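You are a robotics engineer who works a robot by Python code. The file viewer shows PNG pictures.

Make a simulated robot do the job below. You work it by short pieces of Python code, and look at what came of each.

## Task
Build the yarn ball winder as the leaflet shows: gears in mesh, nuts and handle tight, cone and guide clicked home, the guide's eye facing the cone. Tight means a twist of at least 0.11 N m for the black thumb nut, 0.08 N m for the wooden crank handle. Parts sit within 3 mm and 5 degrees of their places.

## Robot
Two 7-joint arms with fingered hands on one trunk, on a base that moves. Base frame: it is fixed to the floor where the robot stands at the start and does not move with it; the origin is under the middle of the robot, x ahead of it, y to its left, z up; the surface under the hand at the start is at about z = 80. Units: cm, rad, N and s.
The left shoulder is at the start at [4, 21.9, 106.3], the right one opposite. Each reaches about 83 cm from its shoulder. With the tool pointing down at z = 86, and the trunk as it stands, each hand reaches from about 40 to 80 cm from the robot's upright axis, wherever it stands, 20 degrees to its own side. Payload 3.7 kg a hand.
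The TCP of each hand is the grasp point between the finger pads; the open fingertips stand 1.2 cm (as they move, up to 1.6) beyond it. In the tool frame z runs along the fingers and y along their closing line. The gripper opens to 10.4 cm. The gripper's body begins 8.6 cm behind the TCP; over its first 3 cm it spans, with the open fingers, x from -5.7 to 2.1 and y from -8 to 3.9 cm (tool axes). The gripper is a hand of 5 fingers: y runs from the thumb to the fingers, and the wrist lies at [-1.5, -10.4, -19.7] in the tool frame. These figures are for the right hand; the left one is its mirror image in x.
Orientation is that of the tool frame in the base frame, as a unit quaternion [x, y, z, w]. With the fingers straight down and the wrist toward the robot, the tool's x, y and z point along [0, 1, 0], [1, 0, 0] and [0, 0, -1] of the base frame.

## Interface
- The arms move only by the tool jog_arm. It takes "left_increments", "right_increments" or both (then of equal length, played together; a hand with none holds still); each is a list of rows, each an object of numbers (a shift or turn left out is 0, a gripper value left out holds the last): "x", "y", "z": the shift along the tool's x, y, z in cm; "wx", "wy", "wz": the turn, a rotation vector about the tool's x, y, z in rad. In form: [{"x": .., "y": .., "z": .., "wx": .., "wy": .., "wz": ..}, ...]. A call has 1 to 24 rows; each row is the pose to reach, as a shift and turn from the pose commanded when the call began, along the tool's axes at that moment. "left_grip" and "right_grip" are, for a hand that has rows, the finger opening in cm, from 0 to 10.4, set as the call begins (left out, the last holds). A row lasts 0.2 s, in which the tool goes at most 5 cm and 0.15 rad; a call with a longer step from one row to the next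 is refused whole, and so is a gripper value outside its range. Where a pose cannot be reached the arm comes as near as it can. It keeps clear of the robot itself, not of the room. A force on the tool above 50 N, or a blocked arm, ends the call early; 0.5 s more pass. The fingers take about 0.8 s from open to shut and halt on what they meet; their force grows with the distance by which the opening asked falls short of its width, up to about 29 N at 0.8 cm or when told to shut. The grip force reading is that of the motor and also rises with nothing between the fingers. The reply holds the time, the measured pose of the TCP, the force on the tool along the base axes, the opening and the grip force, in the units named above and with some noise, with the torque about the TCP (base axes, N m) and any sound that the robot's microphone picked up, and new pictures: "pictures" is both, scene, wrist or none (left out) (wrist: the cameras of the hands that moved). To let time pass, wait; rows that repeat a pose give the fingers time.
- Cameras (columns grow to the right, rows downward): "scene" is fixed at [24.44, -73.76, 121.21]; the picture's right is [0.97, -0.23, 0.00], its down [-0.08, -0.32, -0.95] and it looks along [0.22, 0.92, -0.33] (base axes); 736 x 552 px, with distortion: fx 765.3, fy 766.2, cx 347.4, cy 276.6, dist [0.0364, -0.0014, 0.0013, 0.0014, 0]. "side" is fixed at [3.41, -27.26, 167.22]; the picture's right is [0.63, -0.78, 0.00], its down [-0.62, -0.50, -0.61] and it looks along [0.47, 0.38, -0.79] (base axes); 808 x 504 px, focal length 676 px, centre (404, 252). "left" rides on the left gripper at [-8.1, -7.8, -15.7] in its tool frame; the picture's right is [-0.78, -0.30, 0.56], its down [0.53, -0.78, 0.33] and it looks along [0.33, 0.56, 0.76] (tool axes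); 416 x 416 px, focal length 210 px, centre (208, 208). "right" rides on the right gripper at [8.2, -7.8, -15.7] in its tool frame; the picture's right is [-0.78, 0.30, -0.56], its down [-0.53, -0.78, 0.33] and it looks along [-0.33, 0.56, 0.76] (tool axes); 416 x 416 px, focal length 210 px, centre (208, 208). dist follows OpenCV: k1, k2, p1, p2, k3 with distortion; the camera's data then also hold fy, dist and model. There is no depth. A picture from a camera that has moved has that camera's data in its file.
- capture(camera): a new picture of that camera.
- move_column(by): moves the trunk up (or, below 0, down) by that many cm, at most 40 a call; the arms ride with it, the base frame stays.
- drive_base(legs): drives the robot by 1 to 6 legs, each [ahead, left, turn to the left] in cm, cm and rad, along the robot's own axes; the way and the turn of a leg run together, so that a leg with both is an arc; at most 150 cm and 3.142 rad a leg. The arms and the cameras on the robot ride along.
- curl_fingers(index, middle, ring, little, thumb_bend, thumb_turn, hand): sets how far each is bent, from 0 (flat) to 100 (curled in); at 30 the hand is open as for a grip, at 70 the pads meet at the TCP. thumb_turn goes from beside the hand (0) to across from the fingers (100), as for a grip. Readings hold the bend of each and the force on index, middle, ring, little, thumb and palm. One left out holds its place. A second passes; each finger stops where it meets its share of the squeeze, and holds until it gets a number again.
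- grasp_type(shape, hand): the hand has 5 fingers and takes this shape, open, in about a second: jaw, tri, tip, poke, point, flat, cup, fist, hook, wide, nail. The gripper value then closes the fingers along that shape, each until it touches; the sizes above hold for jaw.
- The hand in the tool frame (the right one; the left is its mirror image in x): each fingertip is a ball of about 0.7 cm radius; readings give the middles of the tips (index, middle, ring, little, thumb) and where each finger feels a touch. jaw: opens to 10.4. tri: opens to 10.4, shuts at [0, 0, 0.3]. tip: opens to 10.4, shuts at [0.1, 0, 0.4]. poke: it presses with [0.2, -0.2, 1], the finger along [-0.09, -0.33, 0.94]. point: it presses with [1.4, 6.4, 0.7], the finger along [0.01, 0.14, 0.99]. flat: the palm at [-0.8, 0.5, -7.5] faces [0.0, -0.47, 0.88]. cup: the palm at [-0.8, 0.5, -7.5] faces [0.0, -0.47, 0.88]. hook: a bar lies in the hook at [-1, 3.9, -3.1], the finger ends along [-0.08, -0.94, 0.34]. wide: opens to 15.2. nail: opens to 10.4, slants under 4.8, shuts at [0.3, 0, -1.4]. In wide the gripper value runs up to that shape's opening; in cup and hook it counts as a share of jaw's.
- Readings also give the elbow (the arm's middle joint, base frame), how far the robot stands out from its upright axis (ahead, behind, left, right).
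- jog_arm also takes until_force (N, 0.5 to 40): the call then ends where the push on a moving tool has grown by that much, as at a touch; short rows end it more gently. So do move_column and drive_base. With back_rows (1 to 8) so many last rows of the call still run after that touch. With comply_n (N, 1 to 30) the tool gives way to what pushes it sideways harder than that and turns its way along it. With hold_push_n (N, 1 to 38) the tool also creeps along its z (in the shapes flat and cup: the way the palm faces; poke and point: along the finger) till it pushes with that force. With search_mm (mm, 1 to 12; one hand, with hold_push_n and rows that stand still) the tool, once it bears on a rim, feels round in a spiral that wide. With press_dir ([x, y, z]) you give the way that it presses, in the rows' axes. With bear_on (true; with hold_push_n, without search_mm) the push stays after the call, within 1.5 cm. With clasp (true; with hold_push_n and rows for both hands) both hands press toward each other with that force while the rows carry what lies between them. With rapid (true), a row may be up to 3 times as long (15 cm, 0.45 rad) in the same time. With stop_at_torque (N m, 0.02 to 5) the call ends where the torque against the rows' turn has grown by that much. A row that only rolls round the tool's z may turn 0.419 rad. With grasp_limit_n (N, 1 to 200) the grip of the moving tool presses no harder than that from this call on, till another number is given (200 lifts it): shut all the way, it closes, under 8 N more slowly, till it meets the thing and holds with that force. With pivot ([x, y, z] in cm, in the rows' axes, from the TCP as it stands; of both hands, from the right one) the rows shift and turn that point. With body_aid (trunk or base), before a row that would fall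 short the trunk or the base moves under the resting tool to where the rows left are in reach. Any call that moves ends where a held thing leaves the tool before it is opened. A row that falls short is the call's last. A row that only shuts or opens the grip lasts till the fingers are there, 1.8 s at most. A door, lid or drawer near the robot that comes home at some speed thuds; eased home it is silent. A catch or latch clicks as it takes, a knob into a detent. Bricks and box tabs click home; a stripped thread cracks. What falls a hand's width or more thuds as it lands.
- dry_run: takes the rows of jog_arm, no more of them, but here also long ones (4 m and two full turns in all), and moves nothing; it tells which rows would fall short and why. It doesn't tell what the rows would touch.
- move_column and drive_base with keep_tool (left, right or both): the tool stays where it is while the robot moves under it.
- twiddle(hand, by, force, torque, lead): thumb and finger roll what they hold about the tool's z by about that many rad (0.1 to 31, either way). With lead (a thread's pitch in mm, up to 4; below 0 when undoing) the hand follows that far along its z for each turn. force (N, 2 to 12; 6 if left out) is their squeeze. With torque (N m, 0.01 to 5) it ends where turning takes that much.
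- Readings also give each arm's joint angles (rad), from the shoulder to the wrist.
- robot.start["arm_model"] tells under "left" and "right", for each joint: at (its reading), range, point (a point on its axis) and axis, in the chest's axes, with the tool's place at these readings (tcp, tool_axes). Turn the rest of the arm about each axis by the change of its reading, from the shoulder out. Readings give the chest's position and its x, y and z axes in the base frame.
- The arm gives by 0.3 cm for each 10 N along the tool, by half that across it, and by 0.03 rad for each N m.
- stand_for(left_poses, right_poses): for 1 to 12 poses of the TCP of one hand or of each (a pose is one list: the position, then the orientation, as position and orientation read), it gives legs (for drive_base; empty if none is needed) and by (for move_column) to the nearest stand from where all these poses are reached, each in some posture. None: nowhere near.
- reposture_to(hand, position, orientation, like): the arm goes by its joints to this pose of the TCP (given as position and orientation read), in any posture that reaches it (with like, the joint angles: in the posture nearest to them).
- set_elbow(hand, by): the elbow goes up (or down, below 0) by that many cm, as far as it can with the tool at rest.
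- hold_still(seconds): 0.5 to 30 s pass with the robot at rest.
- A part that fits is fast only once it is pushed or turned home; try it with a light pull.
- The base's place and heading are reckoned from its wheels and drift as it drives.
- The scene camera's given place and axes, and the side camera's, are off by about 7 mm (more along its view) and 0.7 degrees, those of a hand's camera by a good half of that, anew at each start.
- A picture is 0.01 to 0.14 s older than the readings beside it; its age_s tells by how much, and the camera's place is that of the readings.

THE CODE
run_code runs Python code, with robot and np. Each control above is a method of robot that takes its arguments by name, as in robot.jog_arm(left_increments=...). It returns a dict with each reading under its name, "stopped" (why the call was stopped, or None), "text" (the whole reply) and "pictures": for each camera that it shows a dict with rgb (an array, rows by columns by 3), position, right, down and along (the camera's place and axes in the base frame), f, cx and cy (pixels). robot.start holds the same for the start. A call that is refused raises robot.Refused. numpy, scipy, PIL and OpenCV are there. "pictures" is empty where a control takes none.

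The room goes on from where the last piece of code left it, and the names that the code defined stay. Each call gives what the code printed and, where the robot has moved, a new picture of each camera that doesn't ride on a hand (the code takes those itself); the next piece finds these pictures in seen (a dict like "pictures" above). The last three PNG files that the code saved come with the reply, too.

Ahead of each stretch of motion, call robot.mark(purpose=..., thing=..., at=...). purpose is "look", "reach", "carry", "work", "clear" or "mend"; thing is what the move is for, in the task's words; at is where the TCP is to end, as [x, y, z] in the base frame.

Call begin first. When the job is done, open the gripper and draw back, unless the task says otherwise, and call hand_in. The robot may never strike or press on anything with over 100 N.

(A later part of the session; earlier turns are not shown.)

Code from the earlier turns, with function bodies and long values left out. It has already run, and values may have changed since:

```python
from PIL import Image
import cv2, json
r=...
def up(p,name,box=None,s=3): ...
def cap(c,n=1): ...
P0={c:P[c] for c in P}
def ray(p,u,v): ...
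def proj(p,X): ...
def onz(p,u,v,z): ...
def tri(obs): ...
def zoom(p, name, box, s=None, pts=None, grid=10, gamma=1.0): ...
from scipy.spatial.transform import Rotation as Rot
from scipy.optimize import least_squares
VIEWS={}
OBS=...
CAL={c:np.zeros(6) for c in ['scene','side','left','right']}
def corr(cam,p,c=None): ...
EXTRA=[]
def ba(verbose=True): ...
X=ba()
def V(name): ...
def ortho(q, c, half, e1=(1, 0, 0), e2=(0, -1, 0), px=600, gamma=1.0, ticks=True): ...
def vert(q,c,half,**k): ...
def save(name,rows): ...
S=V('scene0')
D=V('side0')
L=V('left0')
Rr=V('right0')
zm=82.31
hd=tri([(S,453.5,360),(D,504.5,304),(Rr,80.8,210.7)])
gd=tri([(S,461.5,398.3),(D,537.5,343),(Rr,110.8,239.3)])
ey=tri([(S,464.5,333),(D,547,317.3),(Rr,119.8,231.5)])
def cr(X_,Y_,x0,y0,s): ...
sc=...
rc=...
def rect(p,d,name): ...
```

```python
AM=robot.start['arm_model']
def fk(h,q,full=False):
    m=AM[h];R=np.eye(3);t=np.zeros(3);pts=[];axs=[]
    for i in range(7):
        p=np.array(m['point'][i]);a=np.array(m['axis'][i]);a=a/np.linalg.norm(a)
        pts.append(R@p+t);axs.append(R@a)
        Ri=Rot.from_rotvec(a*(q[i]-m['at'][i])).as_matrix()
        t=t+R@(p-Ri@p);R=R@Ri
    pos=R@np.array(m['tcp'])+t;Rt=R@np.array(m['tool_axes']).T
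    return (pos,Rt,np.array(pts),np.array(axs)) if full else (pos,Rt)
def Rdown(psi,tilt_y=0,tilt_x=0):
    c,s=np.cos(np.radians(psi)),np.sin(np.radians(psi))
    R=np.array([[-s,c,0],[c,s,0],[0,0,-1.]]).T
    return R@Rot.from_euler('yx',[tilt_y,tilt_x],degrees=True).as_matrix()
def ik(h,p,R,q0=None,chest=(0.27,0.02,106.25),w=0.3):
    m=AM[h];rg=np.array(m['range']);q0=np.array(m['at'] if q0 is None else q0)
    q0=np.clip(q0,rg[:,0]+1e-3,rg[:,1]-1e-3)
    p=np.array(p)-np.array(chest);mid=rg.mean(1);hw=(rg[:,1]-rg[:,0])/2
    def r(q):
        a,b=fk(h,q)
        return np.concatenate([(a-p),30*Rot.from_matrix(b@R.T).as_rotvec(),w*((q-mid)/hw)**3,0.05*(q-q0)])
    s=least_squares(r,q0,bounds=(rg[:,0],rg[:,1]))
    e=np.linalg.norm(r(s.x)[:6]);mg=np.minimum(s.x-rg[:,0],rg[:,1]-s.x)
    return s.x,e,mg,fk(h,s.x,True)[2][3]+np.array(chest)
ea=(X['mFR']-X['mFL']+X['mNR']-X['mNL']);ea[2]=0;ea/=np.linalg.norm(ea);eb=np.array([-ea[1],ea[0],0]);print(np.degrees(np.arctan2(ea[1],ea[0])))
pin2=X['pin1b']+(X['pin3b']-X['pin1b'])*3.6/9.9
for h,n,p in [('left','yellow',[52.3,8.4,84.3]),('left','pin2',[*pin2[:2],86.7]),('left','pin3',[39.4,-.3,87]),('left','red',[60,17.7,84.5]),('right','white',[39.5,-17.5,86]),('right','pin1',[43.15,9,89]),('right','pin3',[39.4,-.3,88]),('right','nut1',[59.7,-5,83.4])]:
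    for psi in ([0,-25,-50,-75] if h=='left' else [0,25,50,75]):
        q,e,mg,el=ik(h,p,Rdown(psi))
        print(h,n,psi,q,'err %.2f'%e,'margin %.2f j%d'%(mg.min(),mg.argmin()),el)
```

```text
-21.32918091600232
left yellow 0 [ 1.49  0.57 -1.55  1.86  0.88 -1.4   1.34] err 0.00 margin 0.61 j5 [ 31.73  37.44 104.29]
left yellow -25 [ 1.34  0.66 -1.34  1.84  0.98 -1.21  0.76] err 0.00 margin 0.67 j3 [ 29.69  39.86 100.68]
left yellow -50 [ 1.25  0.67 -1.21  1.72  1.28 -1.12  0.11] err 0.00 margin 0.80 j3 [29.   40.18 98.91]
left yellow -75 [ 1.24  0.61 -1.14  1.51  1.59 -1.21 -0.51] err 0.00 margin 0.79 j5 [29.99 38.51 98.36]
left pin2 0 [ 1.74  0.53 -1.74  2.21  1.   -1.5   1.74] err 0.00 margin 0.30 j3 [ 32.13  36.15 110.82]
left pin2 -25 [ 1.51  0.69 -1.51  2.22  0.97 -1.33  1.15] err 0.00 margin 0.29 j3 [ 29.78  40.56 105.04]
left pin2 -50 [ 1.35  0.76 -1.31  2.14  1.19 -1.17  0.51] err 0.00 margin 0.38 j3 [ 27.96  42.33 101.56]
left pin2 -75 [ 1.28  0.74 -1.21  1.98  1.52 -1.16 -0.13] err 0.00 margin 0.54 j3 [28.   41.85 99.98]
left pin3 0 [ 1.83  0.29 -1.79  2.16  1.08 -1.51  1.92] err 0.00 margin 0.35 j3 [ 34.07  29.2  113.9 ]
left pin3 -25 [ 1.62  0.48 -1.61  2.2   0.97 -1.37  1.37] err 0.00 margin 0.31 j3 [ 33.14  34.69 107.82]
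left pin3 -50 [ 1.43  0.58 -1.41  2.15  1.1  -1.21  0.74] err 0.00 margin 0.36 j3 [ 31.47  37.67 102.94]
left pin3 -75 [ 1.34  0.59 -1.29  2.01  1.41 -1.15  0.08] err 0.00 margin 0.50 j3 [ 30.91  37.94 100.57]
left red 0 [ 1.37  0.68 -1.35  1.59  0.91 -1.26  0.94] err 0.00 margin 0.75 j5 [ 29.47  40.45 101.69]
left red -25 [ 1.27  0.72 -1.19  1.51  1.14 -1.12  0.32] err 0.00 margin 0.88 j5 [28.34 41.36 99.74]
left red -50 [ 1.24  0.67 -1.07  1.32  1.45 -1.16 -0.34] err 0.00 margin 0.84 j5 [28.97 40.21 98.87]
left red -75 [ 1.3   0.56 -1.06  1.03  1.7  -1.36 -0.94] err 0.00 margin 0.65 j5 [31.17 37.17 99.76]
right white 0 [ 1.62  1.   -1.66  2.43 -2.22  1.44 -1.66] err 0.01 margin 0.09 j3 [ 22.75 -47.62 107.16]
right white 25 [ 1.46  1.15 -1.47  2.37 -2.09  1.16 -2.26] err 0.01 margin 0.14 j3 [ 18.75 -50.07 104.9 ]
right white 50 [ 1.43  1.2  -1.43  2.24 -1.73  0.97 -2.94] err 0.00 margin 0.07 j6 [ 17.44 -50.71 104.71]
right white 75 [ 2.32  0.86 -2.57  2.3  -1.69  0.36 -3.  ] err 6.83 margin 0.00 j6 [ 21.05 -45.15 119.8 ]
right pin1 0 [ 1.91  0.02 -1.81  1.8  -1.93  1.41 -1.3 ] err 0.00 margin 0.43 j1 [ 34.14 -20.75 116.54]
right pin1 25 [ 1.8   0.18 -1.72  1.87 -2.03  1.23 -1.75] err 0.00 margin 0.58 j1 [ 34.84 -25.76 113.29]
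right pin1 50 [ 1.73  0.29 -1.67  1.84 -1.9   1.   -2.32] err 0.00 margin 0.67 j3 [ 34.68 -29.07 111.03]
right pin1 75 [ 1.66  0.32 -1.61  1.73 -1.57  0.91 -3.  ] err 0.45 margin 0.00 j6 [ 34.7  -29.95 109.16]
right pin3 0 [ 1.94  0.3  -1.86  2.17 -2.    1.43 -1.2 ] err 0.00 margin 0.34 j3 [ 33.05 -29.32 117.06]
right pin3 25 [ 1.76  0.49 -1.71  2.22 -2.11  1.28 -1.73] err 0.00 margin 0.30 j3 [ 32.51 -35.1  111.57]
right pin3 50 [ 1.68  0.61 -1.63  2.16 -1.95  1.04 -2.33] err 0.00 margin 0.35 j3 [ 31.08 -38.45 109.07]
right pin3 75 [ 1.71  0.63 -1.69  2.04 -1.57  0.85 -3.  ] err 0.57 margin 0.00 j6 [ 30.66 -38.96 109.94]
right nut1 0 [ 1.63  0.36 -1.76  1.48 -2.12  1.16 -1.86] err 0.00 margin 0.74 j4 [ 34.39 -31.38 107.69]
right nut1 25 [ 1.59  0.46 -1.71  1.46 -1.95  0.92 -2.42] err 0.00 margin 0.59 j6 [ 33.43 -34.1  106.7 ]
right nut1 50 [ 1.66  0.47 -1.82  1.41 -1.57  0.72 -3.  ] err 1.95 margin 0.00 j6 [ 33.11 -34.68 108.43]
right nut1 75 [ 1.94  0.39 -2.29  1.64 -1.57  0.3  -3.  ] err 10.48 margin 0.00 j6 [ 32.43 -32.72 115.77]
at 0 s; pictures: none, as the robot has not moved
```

```python
from scipy.spatial.transform import Slerp
from scipy.interpolate import CubicSpline, PchipInterpolator
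def state(n=6):
    rs=[robot.capture(camera='left') for i in range(n)]
    o={}
    for h in('left','right'):
        o[h]=(np.mean([r[h+'_position'] for r in rs],0),Rot.from_quat([r[h+'_orientation'] for r in rs]).mean().as_matrix())
        o[h+'_tips']=np.mean([r[h+'_fingertips'] for r in rs],0)
        o[h+'_F']=np.mean([r[h+'_contact_force'] for r in rs],0)
        o[h+'_M']=np.mean([r[h+'_moment'] for r in rs],0)
        o[h+'_w']=np.mean([r[h+'_grip_width'] for r in rs],0)
        o[h+'_ff']=np.mean([r[h+'_finger forces'] for r in rs],0)
        o[h+'_q']=np.mean([r[h+'_joint angles'] for r in rs],0)
    o['chest']=np.mean([r['chest position'] for r in rs],0)
    o['sd']=np.std([r['left_position'] for r in rs],0)
    return o
def yaw(R): return np.degrees(np.arctan2(R[1,1],R[0,1]))
def show(h,s=None):
    s=s or state();p,R=s[h]
    print(h,'p',p,'yaw %.1f'%yaw(R),'z-axis',np.round(R[:,2]*100)/100,'F',s[h+'_F'],'M',np.round(s[h+'_M'],3),'w %.2f'%s[h+'_w'],'ff',s[h+'_ff'],'q',s[h+'_q'],'chest',s['chest'])
    return s
def brief(r,h):
    print('t',r['time_s'],'stopped:',r['stopped'],'| p',r[h+'_position'],'F',r[h+'_contact_force'],'M',r[h+'_moment'],'w',r[h+'_grip_width'],'gf',r[h+'_gripper_force'],'ff',r[h+'_finger forces'])
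    std=('time_s','left_','right_','trunk travel','robot x','stands out','chest ')
    for l in r['text'].split('\n'):
        if not l.startswith(std) or (l.startswith(h) and 'touch' in l): print('  >',l)
def row(p0,R0,p,R):
    d=R0.T@(np.array(p)-p0);w=Rot.from_matrix(R0.T@R).as_rotvec()
    return dict(zip(('x','y','z','wx','wy','wz'),[round(float(v),4) for v in(*d,*w)]))
def path(p0,R0,way,n=None,v=3.5,w=0.11,blend=3.0):
    # way: list of (p,R); corners rounded; eased timing
    Ps=[np.array(p0,float)]+[np.array(a,float) for a,b in way];Rs=[R0]+[b for a,b in way]
    seg=[max(np.linalg.norm(Ps[i+1]-Ps[i]),Rot.from_matrix(Rs[i].T@Rs[i+1]).magnitude()*v/w,1e-4) for i in range(len(way))]
    S_=np.concatenate([[0],np.cumsum(seg)]);Lt=S_[-1]
    RV=np.array([Rot.from_matrix(R0.T@r).as_rotvec() for r in Rs]);Q=np.hstack([np.array(Ps),RV])
    def at(s):
        for i in range(1,len(Ps)-1):
            b=min(blend,seg[i-1]/2,seg[i]/2)
            if abs(s-S_[i])<b:
                t=(s-S_[i]+b)/2/b
                A=Q[i]+(Q[i-1]-Q[i])*b/seg[i-1];B=Q[i]+(Q[i+1]-Q[i])*b/seg[i]
                return (1-t)**2*A+2*t*(1-t)*Q[i]+t*t*B
        return np.array([np.interp(s,S_,Q[:,k]) for k in range(6)])
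    if n is None: n=int(min(24,max(2,np.ceil(Lt/v*1.25)+1)))
    tt=np.linspace(0,1,401);vel=np.minimum(1,np.minimum(tt/.2,(1-tt)/.28)+.08);cs=np.concatenate([[0],np.cumsum(vel[1:]+vel[:-1])]);cs/=cs[-1]
    out=[]
    for k in range(1,n+1):
        q=at(np.interp(k/n,tt,cs)*Lt);out.append((q[:3],R0@Rot.from_rotvec(q[3:]).as_matrix()))
    return out
def plan(ways,n=None,**k):
    s=state();
    if n is None: n=max(len(path(*s[h],w_,**k)) for h,w_ in ways.items())
    return {h+'_increments':[row(*s[h],p,R) for p,R in path(*s[h],w_,n=n,**k)] for h,w_ in ways.items()}
def go(ways,n=None,v=3.5,w=0.11,blend=3.0,**kw):
    a=plan(ways,n,v=v,w=w,blend=blend)
    r=robot.jog_arm(**a,**kw)
    for h in ways: brief(r,h)
    return r
def dry(ways,n=None,**k):
    a=plan(ways,n,**k);r=robot.dry_run(**a);print(len(list(a.values())[0]),'rows:',r['text'][:600])
s=show('left');show('right');print(s['sd'])
robot.mark(purpose='reach',thing='yellow gear',at=[52.3,8.4,84.4])
r=robot.grasp_type(shape='tri',hand='left');print(r['text'])
Lp=cap('left',3);zoom(Lp,'a.png',(0,0,416,416),2)
```

```text
Traceback (most recent call last):
  File "code9", line 62, in <module>
    s=show('left');show('right');print(s['sd'])
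  File "code9", line 20, in show
    s=s or state();p,R=s[h]
           ~~~~~^^
  File "code9", line 8, in state
    o[h]=(np.mean([r[h+'_position'] for r in rs],0),Rot.from_quat([r[h+'_orientation'] for r in rs]).mean().as_matrix())
                   ~^^^^^^^^^^^^^^^
KeyError: 'left_position'
at 0 s; pictures: none, as the robot has not moved
```

```python
r=robot.capture(camera='left');print(r.keys());print(r['text'])
print([a for a in dir(robot) if not a.startswith('_')])
ps=[robot.capture(camera='left')['pictures']['left'] for i in range(6)]
for p in ps: print(np.round(p['position'],3).tolist(),p['right'].tolist(),p['along'].tolist())
r=robot.dry_run(left_increments=[dict(z=5)]);print(r)
```

```text
dict_keys(['stopped', 'text', 'taken', 'pictures'])
taken
['Refused', 'start']
[38.68, 16.12, 126.74] [-0.2964, -0.7765, -0.5562] [0.5555, 0.3335, -0.7617]
[38.68, 16.12, 126.74] [-0.2964, -0.7765, -0.5562] [0.5555, 0.3335, -0.7617]
[38.68, 16.12, 126.74] [-0.2964, -0.7765, -0.5562] [0.5555, 0.3335, -0.7617]
[38.68, 16.12, 126.74] [-0.2964, -0.7765, -0.5562] [0.5555, 0.3335, -0.7617]
[38.68, 16.12, 126.74] [-0.2964, -0.7765, -0.5562] [0.5555, 0.3335, -0.7617]
[38.68, 16.12, 126.74] [-0.2964, -0.7765, -0.5562] [0.5555, 0.3335, -0.7617]
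{'stopped': None, 'text': 'every row is in reach\nleft fingertips at the last pose, as now bent (base frame): [[52.1, 23.4, 105.8], [52.2, 25.1, 105.7], [52.3, 26.8, 106.1], [52.0, 28.3, 108.0], [40.4, 24.0, 105.9]]', 'every row is in reach': '', 'left fingertips at the last pose, as now bent (base frame)': [[52.1, 23.4, 105.8], [52.2, 25.1, 105.7], [52.3, 26.8, 106.1], [52.0, 28.3, 108.0], [40.4, 24.0, 105.9]], 'pictures': {}}
at 0 s; pictures: scene, side
```

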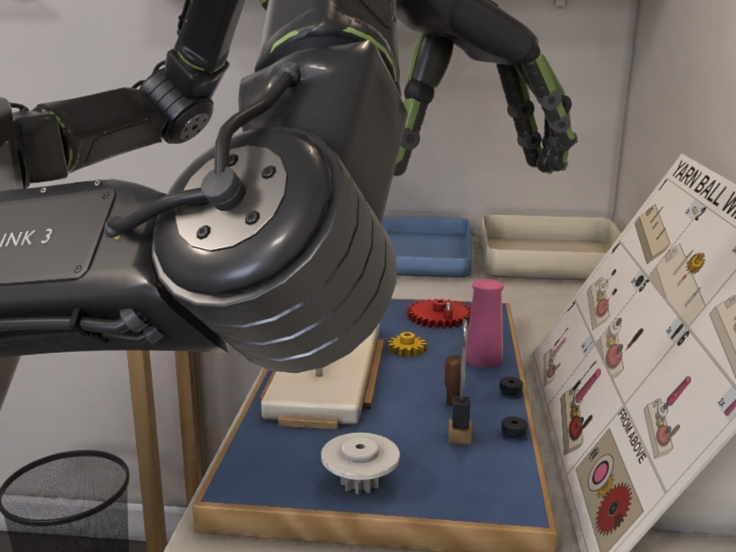

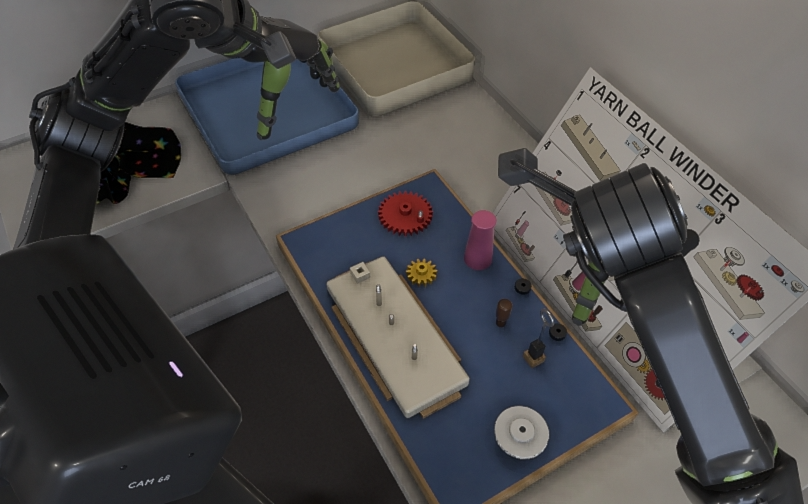

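```python
LAST=robot.start
PAIRS={'left':[],'right':[]}
def campose(p):
    A=np.stack([p['right'],p['down'],p['along']],1);U,_,Vt=np.linalg.svd(A);return np.array(p['position'],float),U@Vt
def addpair(h,r,p=None):
    p=p or robot.capture(camera=h)['pictures'][h];c,A=campose(p);R=Rot.from_quat(r[h+'_orientation']).as_matrix()
    PAIRS[h].append((R.T@(c-np.array(r[h+'_position'])),Rot.from_matrix(R.T@A).as_quat()))
TC={}
def settc():
    for h in PAIRS: TC[h]=(np.mean([a for a,b in PAIRS[h]],0),Rot.from_quat([b for a,b in PAIRS[h]]).mean().as_matrix())
def toolpose(h,p):
    c,A=campose(p);R=A@TC[h][1].T;return c-R@TC[h][0],R
for h in PAIRS: addpair(h,robot.start)
settc();print(TC)
def state(n=1):
    o={}
    for h in('left','right'):
        o[h]=toolpose(h,robot.capture(camera=h)['pictures'][h])
        for k,kk in(('tips','fingertips'),('F','contact_force'),('M','moment'),('w','grip_width'),('ff','finger forces'),('q','joint angles')):
            o[h+'_'+k]=np.array(LAST[h+'_'+kk])
    o['chest']=np.array(LAST['chest position']);return o
LOG=[]
def rec(r,hs=()):
    global LAST
    LAST=r;LOG.append({k:v for k,v in r.items() if k!='pictures'})
    for h in PAIRS: addpair(h,r)
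    for h in hs: brief(r,h)
    return r
def go(ways,n=None,v=3.5,w=0.11,blend=3.0,**kw):
    a=plan(ways,n,v=v,w=w,blend=blend)
    return rec(robot.jog_arm(**a,**kw),ways)
robot.mark(purpose='reach',thing='yellow gear',at=[52.3,8.4,84.4])
r=rec(robot.grasp_type(shape='tri',hand='left'));print(r['text'])
print(PAIRS)
Lp=cap('left',3);zoom(Lp,'a.png',(0,0,416,416),2)
```

```text
{'left': (array([ -7.91,  -7.68, -15.66]), array([[-0.78,  0.53,  0.33],
       [-0.29, -0.78,  0.56],
       [ 0.56,  0.33,  0.76]])), 'right': (array([  8.24,  -7.95, -15.61]), array([[-0.78, -0.54, -0.33],
       [ 0.3 , -0.78,  0.56],
       [-0.56,  0.33,  0.76]]))}
time_s: 0.9
left_position: [46.33, 24.04, 111.05]
left_orientation: [0.707, 0.707, -0.001, -0.001]
left_contact_force: [-0.5, 0.3, -0.7]
left_moment: [0.01, 0.01, -0.01]
left_grip_width: 10.2
left_gripper_force: 0.1
left_shape: tri
left_bend: [31.0, 30.0, 93.0, 92.0, 30.0, 97.0]
left_finger forces: [0.1, 0.1, 0.0, 0.1, 0.0, 0.0]
left_fingertips: [[-0.92, 5.83, 0.36], [0.9, 5.83, 0.38], [2.51, -0.69, -5.26], [3.63, -0.73, -5.62], [0.0, -5.91, 0.13]]
left_joint angles: [1.644, 0.792, -0.764, 1.834, 1.257, -2.012, 0.81]
left_elbow: [27.01, 43.43, 109.38]
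right_position: [47.78, -18.69, 111.01]
right_orientation: [0.707, 0.707, -0.001, -0.001]
right_contact_force: [1.1, -0.5, 0.1]
right_moment: [0.02, 0.01, 0.01]
right_grip_width: 10.36
right_gripper_force: 0.1
right_shape: jaw
right_bend: [30.0, 30.0, 30.0, 30.0, 30.0, 97.0]
right_finger forces: [0.1, 0.0, 0.0, 0.0, 0.0, 0.0]
right_fingertips: [[0.58, 5.78, 0.31], [-1.1, 5.92, 0.39], [-2.78, 5.86, -0.03], [-4.3, 5.66, -1.92], [-0.05, -5.94, 0.28]]
right_joint angles: [1.73, 0.684, -0.909, 1.791, -1.885, 1.962, -2.224]
right_elbow: [28.99, -40.56, 111.59]
trunk travel left (down, up): [-30.0, 17.1]
robot x, y, heading: [0.05, 0.13, -0.006]
stands out: [55.4, 39.8, 51.5, 48.6]
chest position: [0.27, 0.02, 106.25]
chest axes: [[1.0, 0.0, -0.0018], [0.0, 1.0, -0.0002], [0.0018, 0.0002, 1.0]]
{'left': [(array([ -7.91,  -7.68, -15.66]), array([ 0.24,  0.25,  0.91, -0.23])), (array([ -7.91,  -7.67, -15.67]), array([ 0.24,  0.24,  0.91, -0.23]))], 'right': [(array([  8.24,  -7.95, -15.61]), array([-0.25,  0.24,  0.91,  0.23])), (array([  8.24,  -7.93, -15.62]), array([-0.25,  0.24,  0.91,  0.23]))]}
at 1 s; pictures: scene, side, a.png
```

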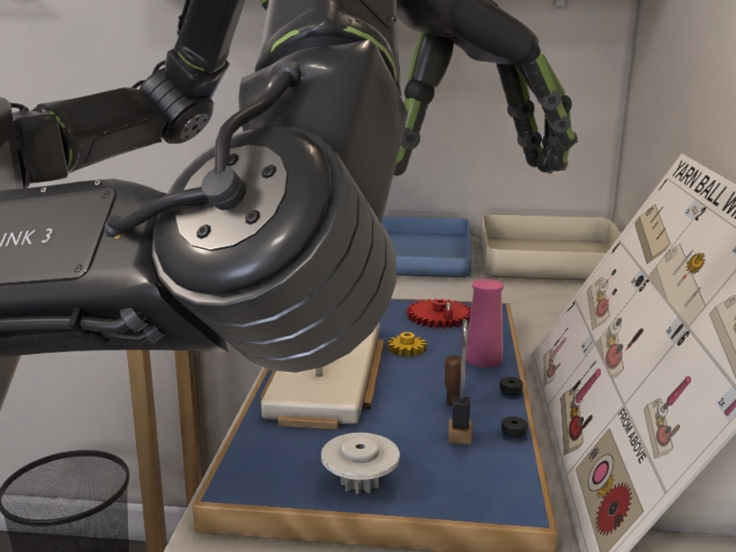

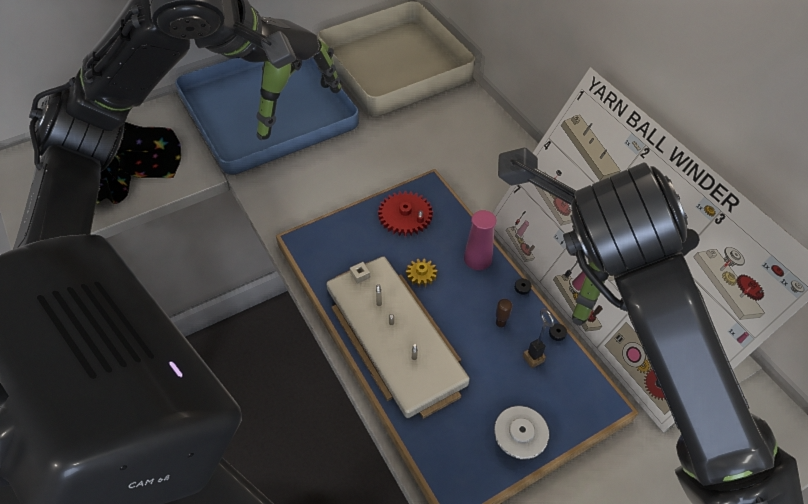

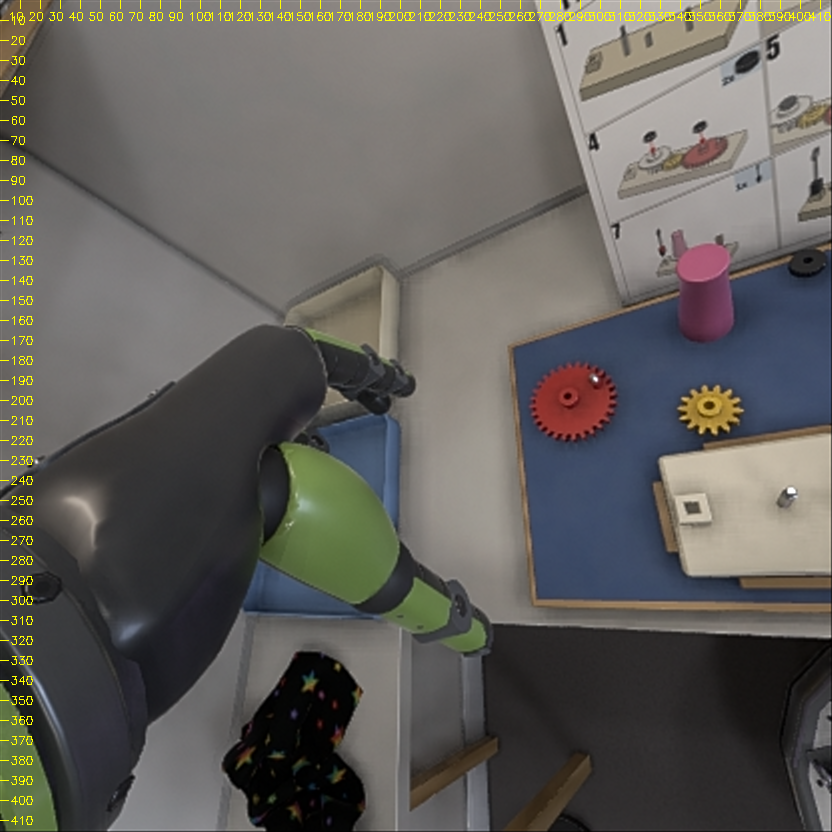

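```python
ways={'left':[([51.5,10.0,96],Rdown(-25)),([52.3,8.4,89.5],Rdown(-30))]}
dry(ways)
r=go(ways,left_grip=3.4)
print(r['left_fingertips'],PAIRS['left'][-1]);show('left')
def view(name,cam,n=6):
    VIEWS[name]=(cam,cap(cam,n));return VIEWS[name][1]
view('left1','left');view('side1','side')
def mark_all(name,box=(0,0,416,416),s=3,out='a.png',keys=None,gamma=1.0):
    q=V(name);ks=keys or list(X);pts=np.atleast_2d(proj(q,[X[k] for k in ks]))
    zoom(q,out,box,s,pts=pts,grid=10 if s>4 else 20,gamma=gamma)
    print({k:tuple(np.round(p,1).tolist()) for k,p in zip(ks,pts) if box[0]<p[0]<box[2] and box[1]<p[1]<box[3]})
mark_all('left1')
```

```text
11 rows: every row is in reach
left fingertips at the last pose, as now bent (base frame): [[56.9, 4.6, 89.3], [57.9, 6.2, 89.2], [52.9, 10.9, 94.8], [53.4, 12.0, 95.2], [47.2, 11.3, 89.4]]
t 4.1 stopped: None | p [52.12, 8.5, 89.44] F [-0.7, -0.3, -0.4] M [0.01, 0.02, -0.01] w 3.42 gf 0.1 ff [0.1, 0.0, 0.1, 0.1, 0.0, 0.1]
  > left joints allow a turn about the tool's z of: [2.269, -2.967]
[[-0.93, 2.32, 0.37], [0.79, 2.4, 0.39], [2.52, -0.7, -5.47], [3.7, -0.82, -6.18], [0.05, -2.46, 0.26]] (array([ -8.04,  -7.66, -15.67]), array([ 0.25,  0.24,  0.91, -0.23]))
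left p [52.06  8.41 89.44] yaw -29.9 z-axis [ 0.  0. -1.] F [-0.7 -0.3 -0.4] M [ 0.01  0.02 -0.01] w 3.42 ff [0.1 0.  0.1 0.1 0.  0.1] q [ 1.31  0.64 -1.15  1.84  1.06 -1.34  0.59] chest [  0.21  -0.05 106.52]
{'cone': (172.3, 158.0), 'mFR': (127.4, 253.6), 'nut1': (252.1, 135.8), 'nut2': (311.9, 82.2), 'pin1b': (317.4, 326.8), 'pin1t': (305.0, 334.2), 'red': (153.7, 281.6), 'sock': (251.4, 364.7), 'stud': (161.8, 260.9), 'yellow': (236.0, 253.6)}
at 4 s; pictures: scene, side, a.png
```

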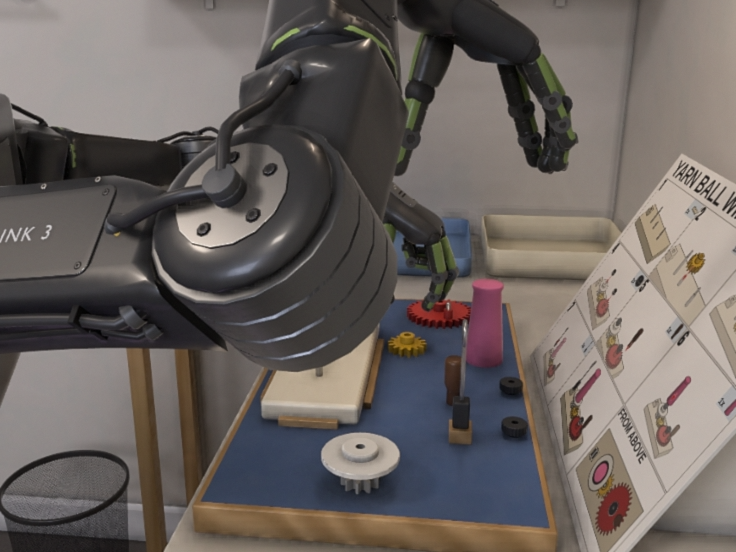

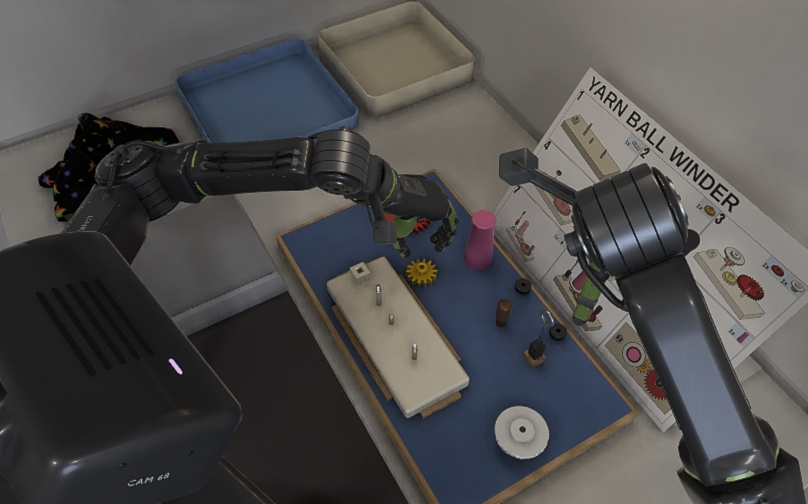

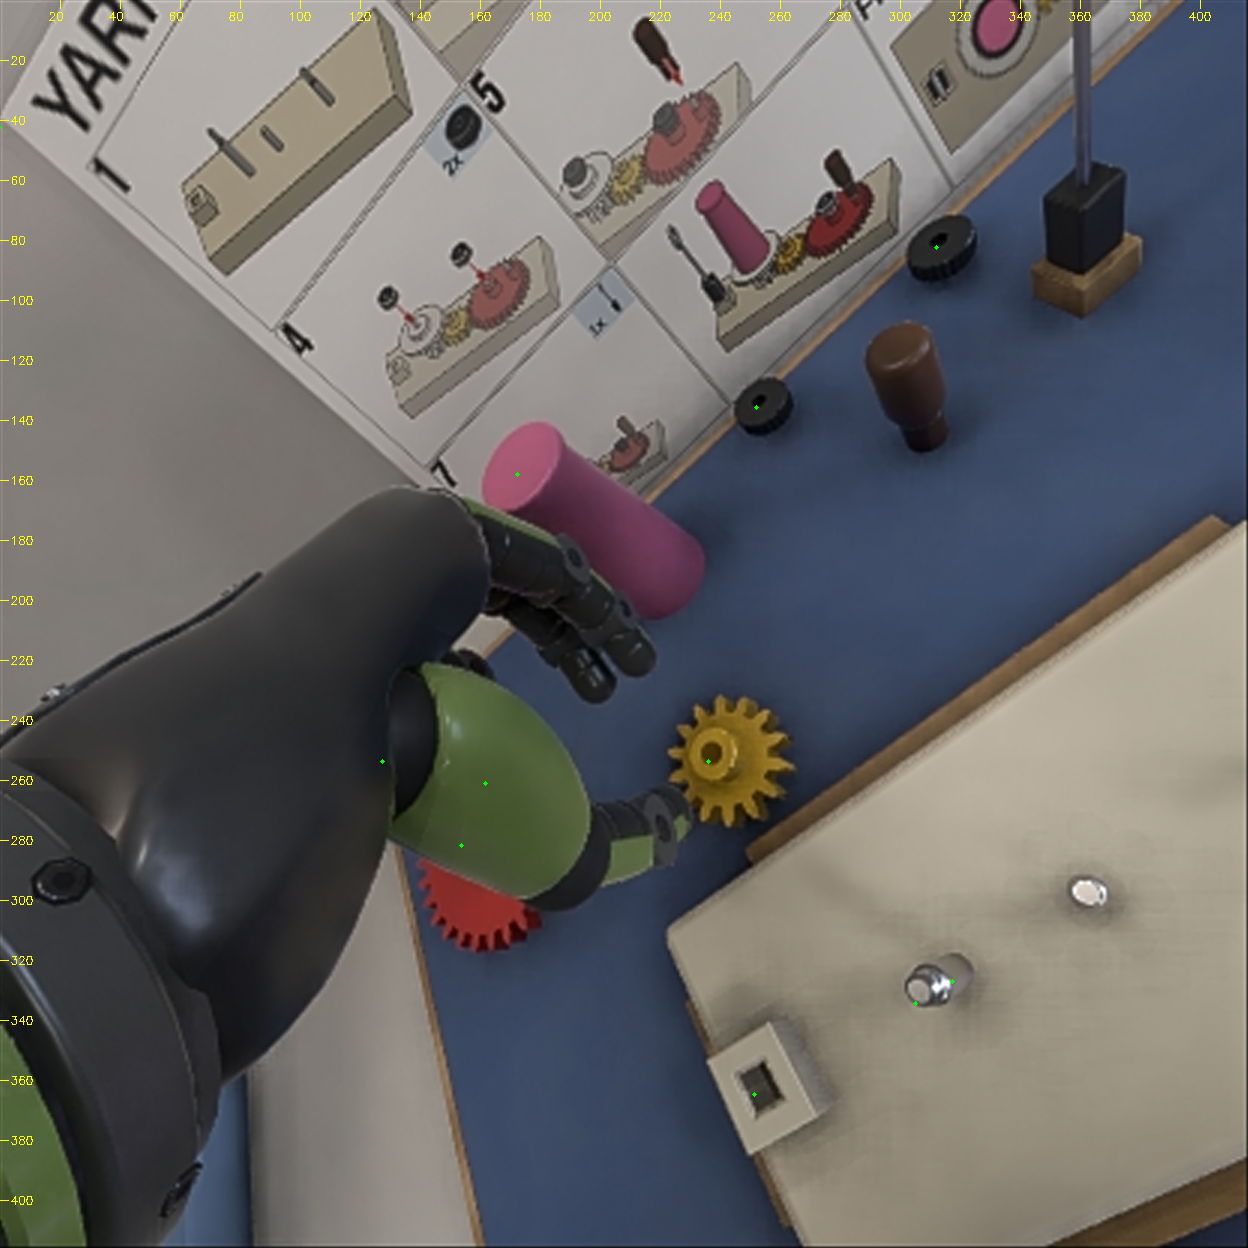

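```python
def patches(name,items,half=12,s=14,cols=4,out='a.png',gamma=1.0):
    # items: (view,label,(u,v)); grid dots each 2 px, centre at the given integer pixel
    T=[]
    for v,l,c in items:
        u0,v0=int(round(c[0])),int(round(c[1]));im=VIEWS[v][1]['rgb']
        if gamma!=1: im=(255*(im/255.)**gamma).astype(np.uint8)
        o=np.ascontiguousarray(cv2.warpAffine(im,np.array([[s,0,(half-u0)*s],[0,s,(half-v0)*s]],float),(2*half*s,2*half*s),flags=cv2.INTER_CUBIC))
        for i in range(0,2*half+1,2):
            for j in range(0,2*half+1,2):
                cv2.circle(o,(i*s,j*s),2 if i==j==half else 1,(0,255,0) if i==half or j==half else (0,170,0),-1)
        cv2.putText(o,f'{v} {l} {u0},{v0}',(4,14),0,0.5,(255,255,0),1);T.append(o)
    while len(T)%cols:T.append(np.zeros_like(T[0]))
    save(out,[T[i:i+cols] for i in range(0,len(T),cols)])
patches('a',[('left1','yellow',(237,251)),('left1','pin1t',(306,330)),('left1','pin2t',(363,297)),('left1','sock',(253,362)),
('left1','nut1',(253,134)),('left1','nut2',(313,80)),('left1','handle',(299,117)),('left1','gblk',(361,62)),
('side0','yellow',(422,267)),('side0','pin1t',(378,286)),('side0','pin2t',(391,316)),('side0','sock',(360,270)),
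('side0','pin3t',(414,346)),('left0','pin1t',(395,246)),('left0','yellow',(354,202)),('left0','sock',(346,254))],gamma=.8)
```

```text
at 4 s; pictures: a.png
```

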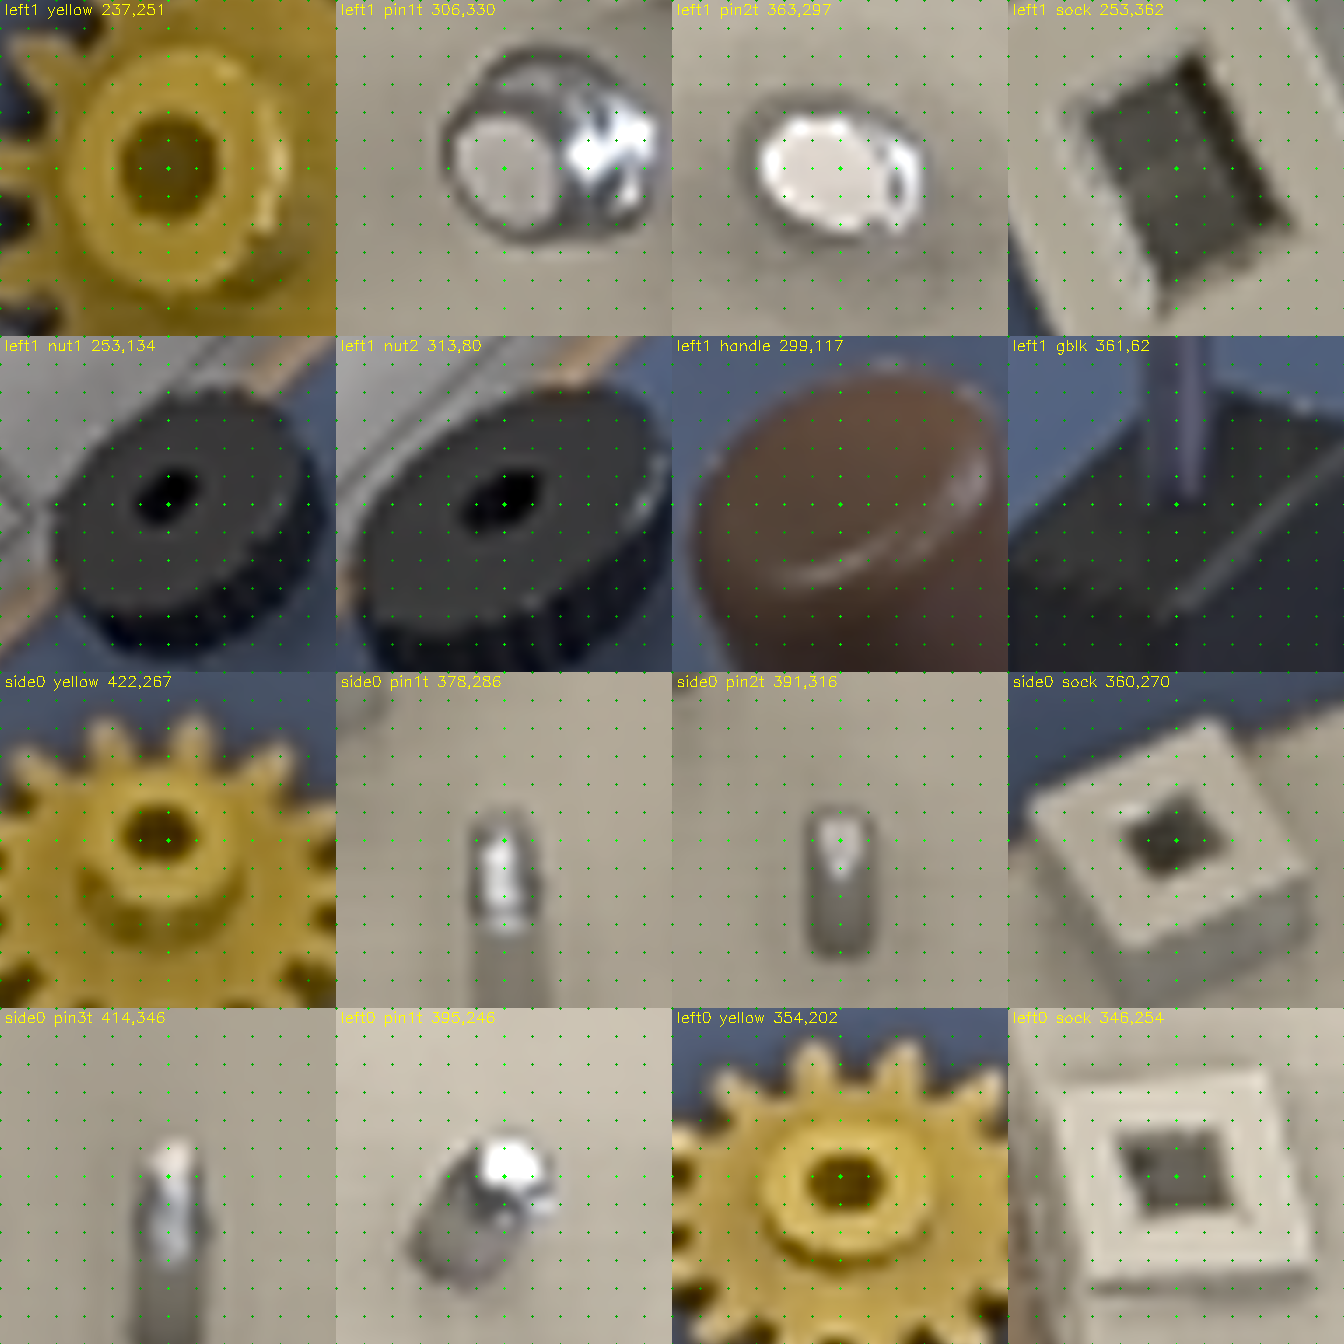

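```python
OBS['left1']=dict(yellow=(237.15,251),pin1t=(306,330.1),pin2t=(361.6,297.4),sock=(253.7,362.3),nut1=(252.9,133.5),nut2=(312.8,79.8),cone=(173.7,155.3),pin1b=(318.3,323.7))
OBS['side0'].update(yellow=(421.35,266.65),pin1t=(377.9,285.3),pin2t=(391,315.4),sock=(359.65,269.7),pin3t=(414.2,344.6))
OBS['left0'].update(pin1t=(395.5,245),yellow=(354.4,202.5),sock=(346.3,253.9),pin1b=(392.2,250.3))
OBS['left0'].pop('stud')
EXTRA.append(lambda X:(X['pin3t']-X['pin3b'])[:2]/.03)
X=ba()
def tipsW(h,r=None):
    r=r or LAST;R=Rot.from_quat(r[h+'_orientation']).as_matrix();return np.array(r[h+'_position'])+np.array(r[h+'_fingertips'])@R.T
tw=tipsW('left');print(tw)
def circ(q,c,rad,n=24):
    d=np.array(c)-q['position'];d/=np.linalg.norm(d);u=np.cross(d,[0,0.3,1]);u/=np.linalg.norm(u);w=np.cross(d,u)
    t=np.linspace(0,2*np.pi,n,endpoint=False);return proj(q,np.array(c)+rad*(np.cos(t)[:,None]*u+np.sin(t)[:,None]*w))
def hcirc(q,c,rad,n=32):
    t=np.linspace(0,2*np.pi,n,endpoint=False);return proj(q,np.array(c)+rad*np.stack([np.cos(t),np.sin(t),0*t],1))
view('scene1','scene')
q=V('left1');zoom(q,'a.png',(170,190,280,300),10,pts=np.vstack([circ(q,tw[i],.7) for i in(0,1,4)]),gamma=.7)
q=V('side1');zoom(q,'b.png',(380,200,470,290),10,pts=np.vstack([circ(q,tw[i],.7) for i in(0,1,4)]),gamma=.7)
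q=V('scene1');zoom(q,'c.png',(380,240,470,330),10,pts=np.vstack([circ(q,tw[i],.7) for i in(0,1,4)]),gamma=.7)
```

```text
scene [ 0.07 -0.07 -0.25] [0.34 0.26 0.68]
side [-0.05  0.03  0.5 ] [-0.2   0.18  0.05]
left [0.06 0.34 0.42] [-0.09 -0.04 -0.16]
right [ 0.41  0.24 -0.57] [ 0.02 -0.32  0.07]
cone [60.04  3.23 91.94] [0.24 0.19 0.31]
leafTL [ 82.3    1.93 106.13] [0.35 0.23 0.3 ]
mFL [43.95 30.33 82.39] [0.22 0.22 0.33]
mFR [70.67 19.89 82.4 ] [0.29 0.24 0.33]
mNL [ 25.45 -16.71  82.4 ] [0.19 0.29 0.33]
mNR [ 52.33 -27.23  82.4 ] [0.23 0.24 0.33]
nut1 [59.48 -5.24 83.74] [0.24 0.19 0.32]
nut2 [ 55.92 -13.39  83.74] [0.23 0.2  0.32]
pin1b [42.93  8.91 84.84] [0.2  0.17 0.33]
pin1t [42.93  8.92 89.35] [0.2  0.17 0.33]
pin2t [41.63  5.52 86.52] [0.19 0.17 0.34]
pin3b [39.22 -0.48 84.83] [0.2  0.17 0.33]
pin3t [39.22 -0.47 88.3 ] [0.2  0.17 0.35]
red [59.82 17.6  84.75] [0.25 0.21 0.33]
sock [44.98 14.28 86.06] [0.21 0.18 0.34]
stud [59.83 14.56 85.54] [0.26 0.23 0.34]
white [ 39.25 -17.66  86.12] [0.19 0.19 0.32]
yellow [52.08  8.24 84.51] [0.22 0.18 0.33]
res ('side0', 'mFR') [ 0.81 -0.19]
[[53.67  6.54 89.07]
 [54.6   7.99 89.06]
 [52.74 11.02 94.92]
 [53.22 12.1  95.64]
 [50.01  9.77 89.17]]
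at 4 s; pictures: a.png, b.png, c.png
```

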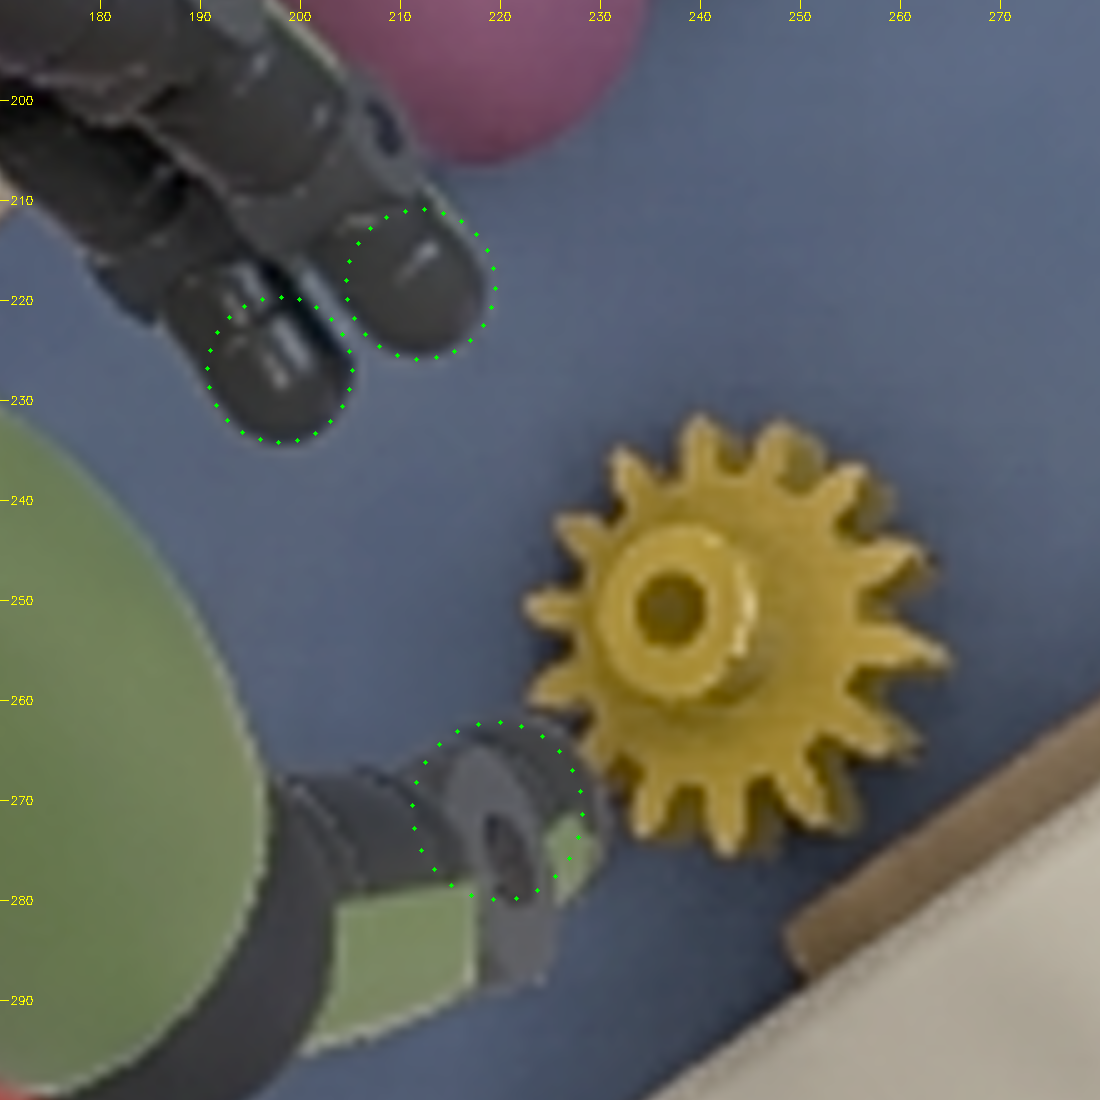

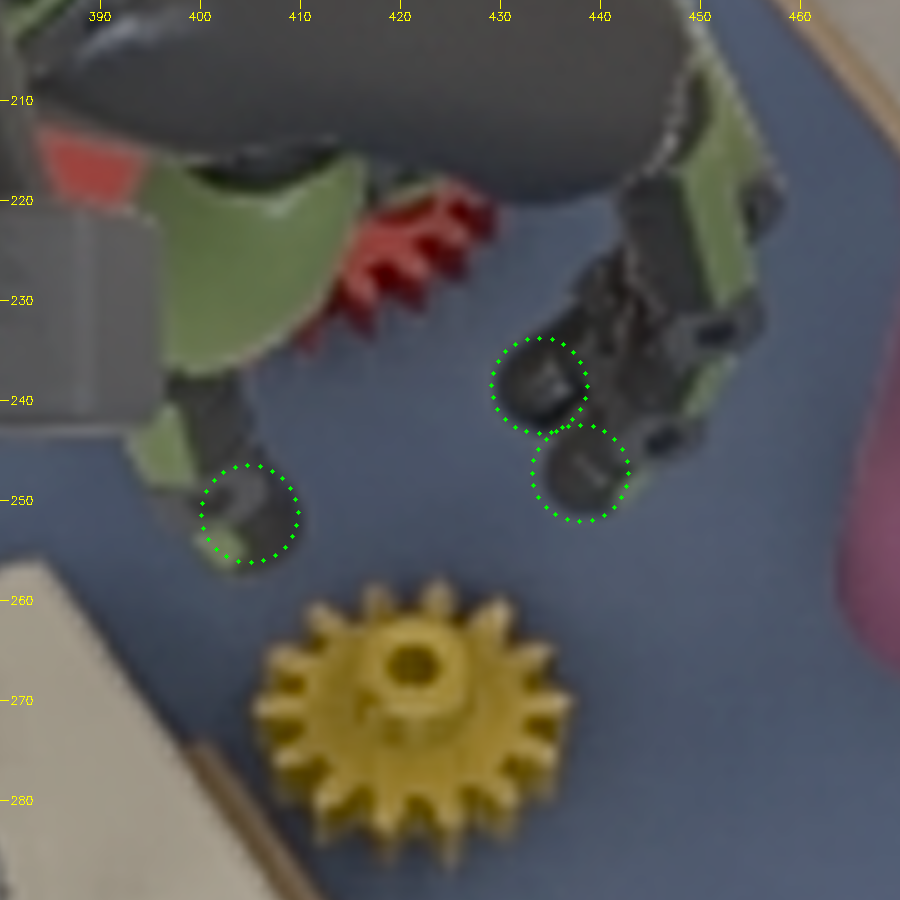

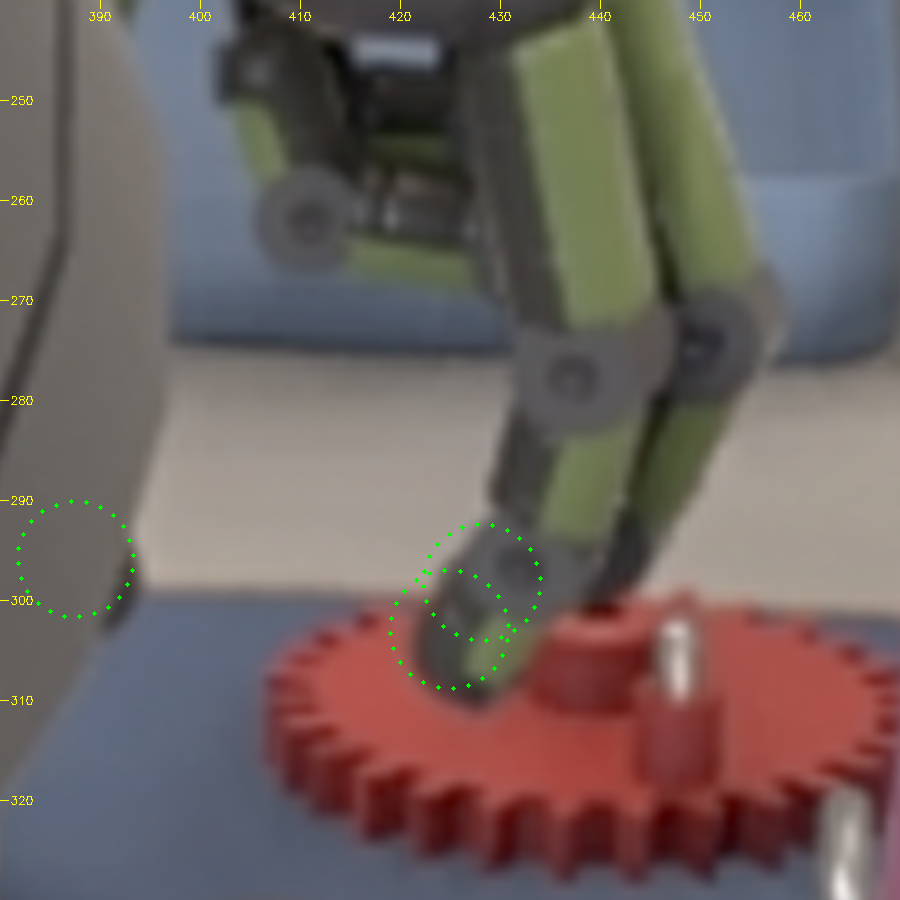

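```python
OBS['left1'].update(Li1=(212.0,218.7),Lm1=(198.3,227.2))
OBS['side1']=dict(Li1=(438.4,247.3),Lm1=(434.3,238.6))
OBS['scene1']=dict(Li1=(427.0,305.0))
NOM={'left':np.array([-8.1,-7.8,-15.7]),'right':np.array([8.2,-7.8,-15.7])}
for h in NOM: TC[h]=(NOM[h].copy(),Rot.from_quat([b for a,b in PAIRS[h]]).mean().as_matrix())
print([np.round(np.degrees((Rot.from_matrix(TC['left'][1])*Rot.from_quat(b).inv()).as_rotvec()),2) for a,b in PAIRS['left']])
p1,R1=toolpose('left',VIEWS['left1'][1]);ft1=np.array(LAST['left_fingertips'])
print(p1,LAST['left_position'])
X=ba(False)
for k,i in(('Li1',0),('Lm1',1)): print(k,X[k],'tool frame',R1.T@(X[k]-p1),ft1[i])
def tipcon(keys,p,R,ft,sd=0.07):
    return lambda X:np.concatenate([(R.T@(X[k]-p)-ft[i])/sd for k,i in keys])
EXTRA.append(tipcon((('Li1',0),('Lm1',1)),p1,R1,ft1))
X=ba()
for k,i in(('Li1',0),('Lm1',1)): print(k,X[k],'tool frame',R1.T@(X[k]-p1),ft1[i])
```

```text
[array([ 0.05,  0.02, -0.01]), array([-0.  ,  0.03, -0.  ]), array([-0.04, -0.05,  0.01])]
[52.27  8.5  89.41] [52.12, 8.5, 89.44]
Li1 [53.95  6.61 88.72] tool frame [-0.8   2.4   0.69] [-0.93  2.32  0.37]
Lm1 [54.84  8.07 88.72] tool frame [0.9  2.44 0.7 ] [0.79 2.4  0.39]
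scene [-0.02 -0.27 -0.2 ] [0.36 0.28 0.65]
side [-0.01 -0.01  0.44] [-0.17  0.16  0.07]
left [-0.    0.22  0.19] [-0.12 -0.03 -0.11]
right [ 0.52  0.25 -0.74] [ 0.02 -0.33  0.08]
Li1 [53.83  6.54 89.03] [0.06 0.05 0.06]
Lm1 [54.73  8.   89.02] [0.06 0.05 0.06]
cone [59.92  3.17 92.22] [0.08 0.07 0.09]
leafTL [ 82.1    1.85 106.39] [0.21 0.13 0.15]
mFL [43.89 30.23 82.69] [0.11 0.13 0.11]
mFR [70.54 19.8  82.7 ] [0.12 0.11 0.11]
mNL [ 25.42 -16.75  82.69] [0.14 0.24 0.11]
mNR [ 52.23 -27.22  82.69] [0.12 0.14 0.11]
nut1 [59.36 -5.28 84.04] [0.09 0.08 0.09]
nut2 [ 55.81 -13.41  84.04] [0.09 0.1  0.09]
pin1b [42.86  8.84 85.13] [0.08 0.06 0.12]
pin1t [42.87  8.85 89.62] [0.08 0.06 0.13]
pin2t [41.56  5.45 86.8 ] [0.08 0.07 0.15]
pin3b [39.16 -0.53 85.11] [0.09 0.09 0.11]
pin3t [39.15 -0.53 88.58] [0.1  0.09 0.19]
red [59.71 17.51 85.05] [0.1  0.1  0.11]
sock [44.91 14.21 86.34] [0.09 0.08 0.15]
stud [59.72 14.47 85.84] [0.11 0.13 0.12]
white [ 39.19 -17.67  86.4 ] [0.1  0.11 0.11]
yellow [51.99  8.17 84.81] [0.08 0.06 0.1 ]
res ('side0', 'mFR') [ 0.8  -0.19]
Li1 [53.83  6.54 89.03] tool frame [-0.92  2.33  0.38] [-0.93  2.32  0.37]
Lm1 [54.73  8.   89.02] tool frame [0.79 2.39 0.4 ] [0.79 2.4  0.39]
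at 4 s; pictures: none, as the robot has not moved
```

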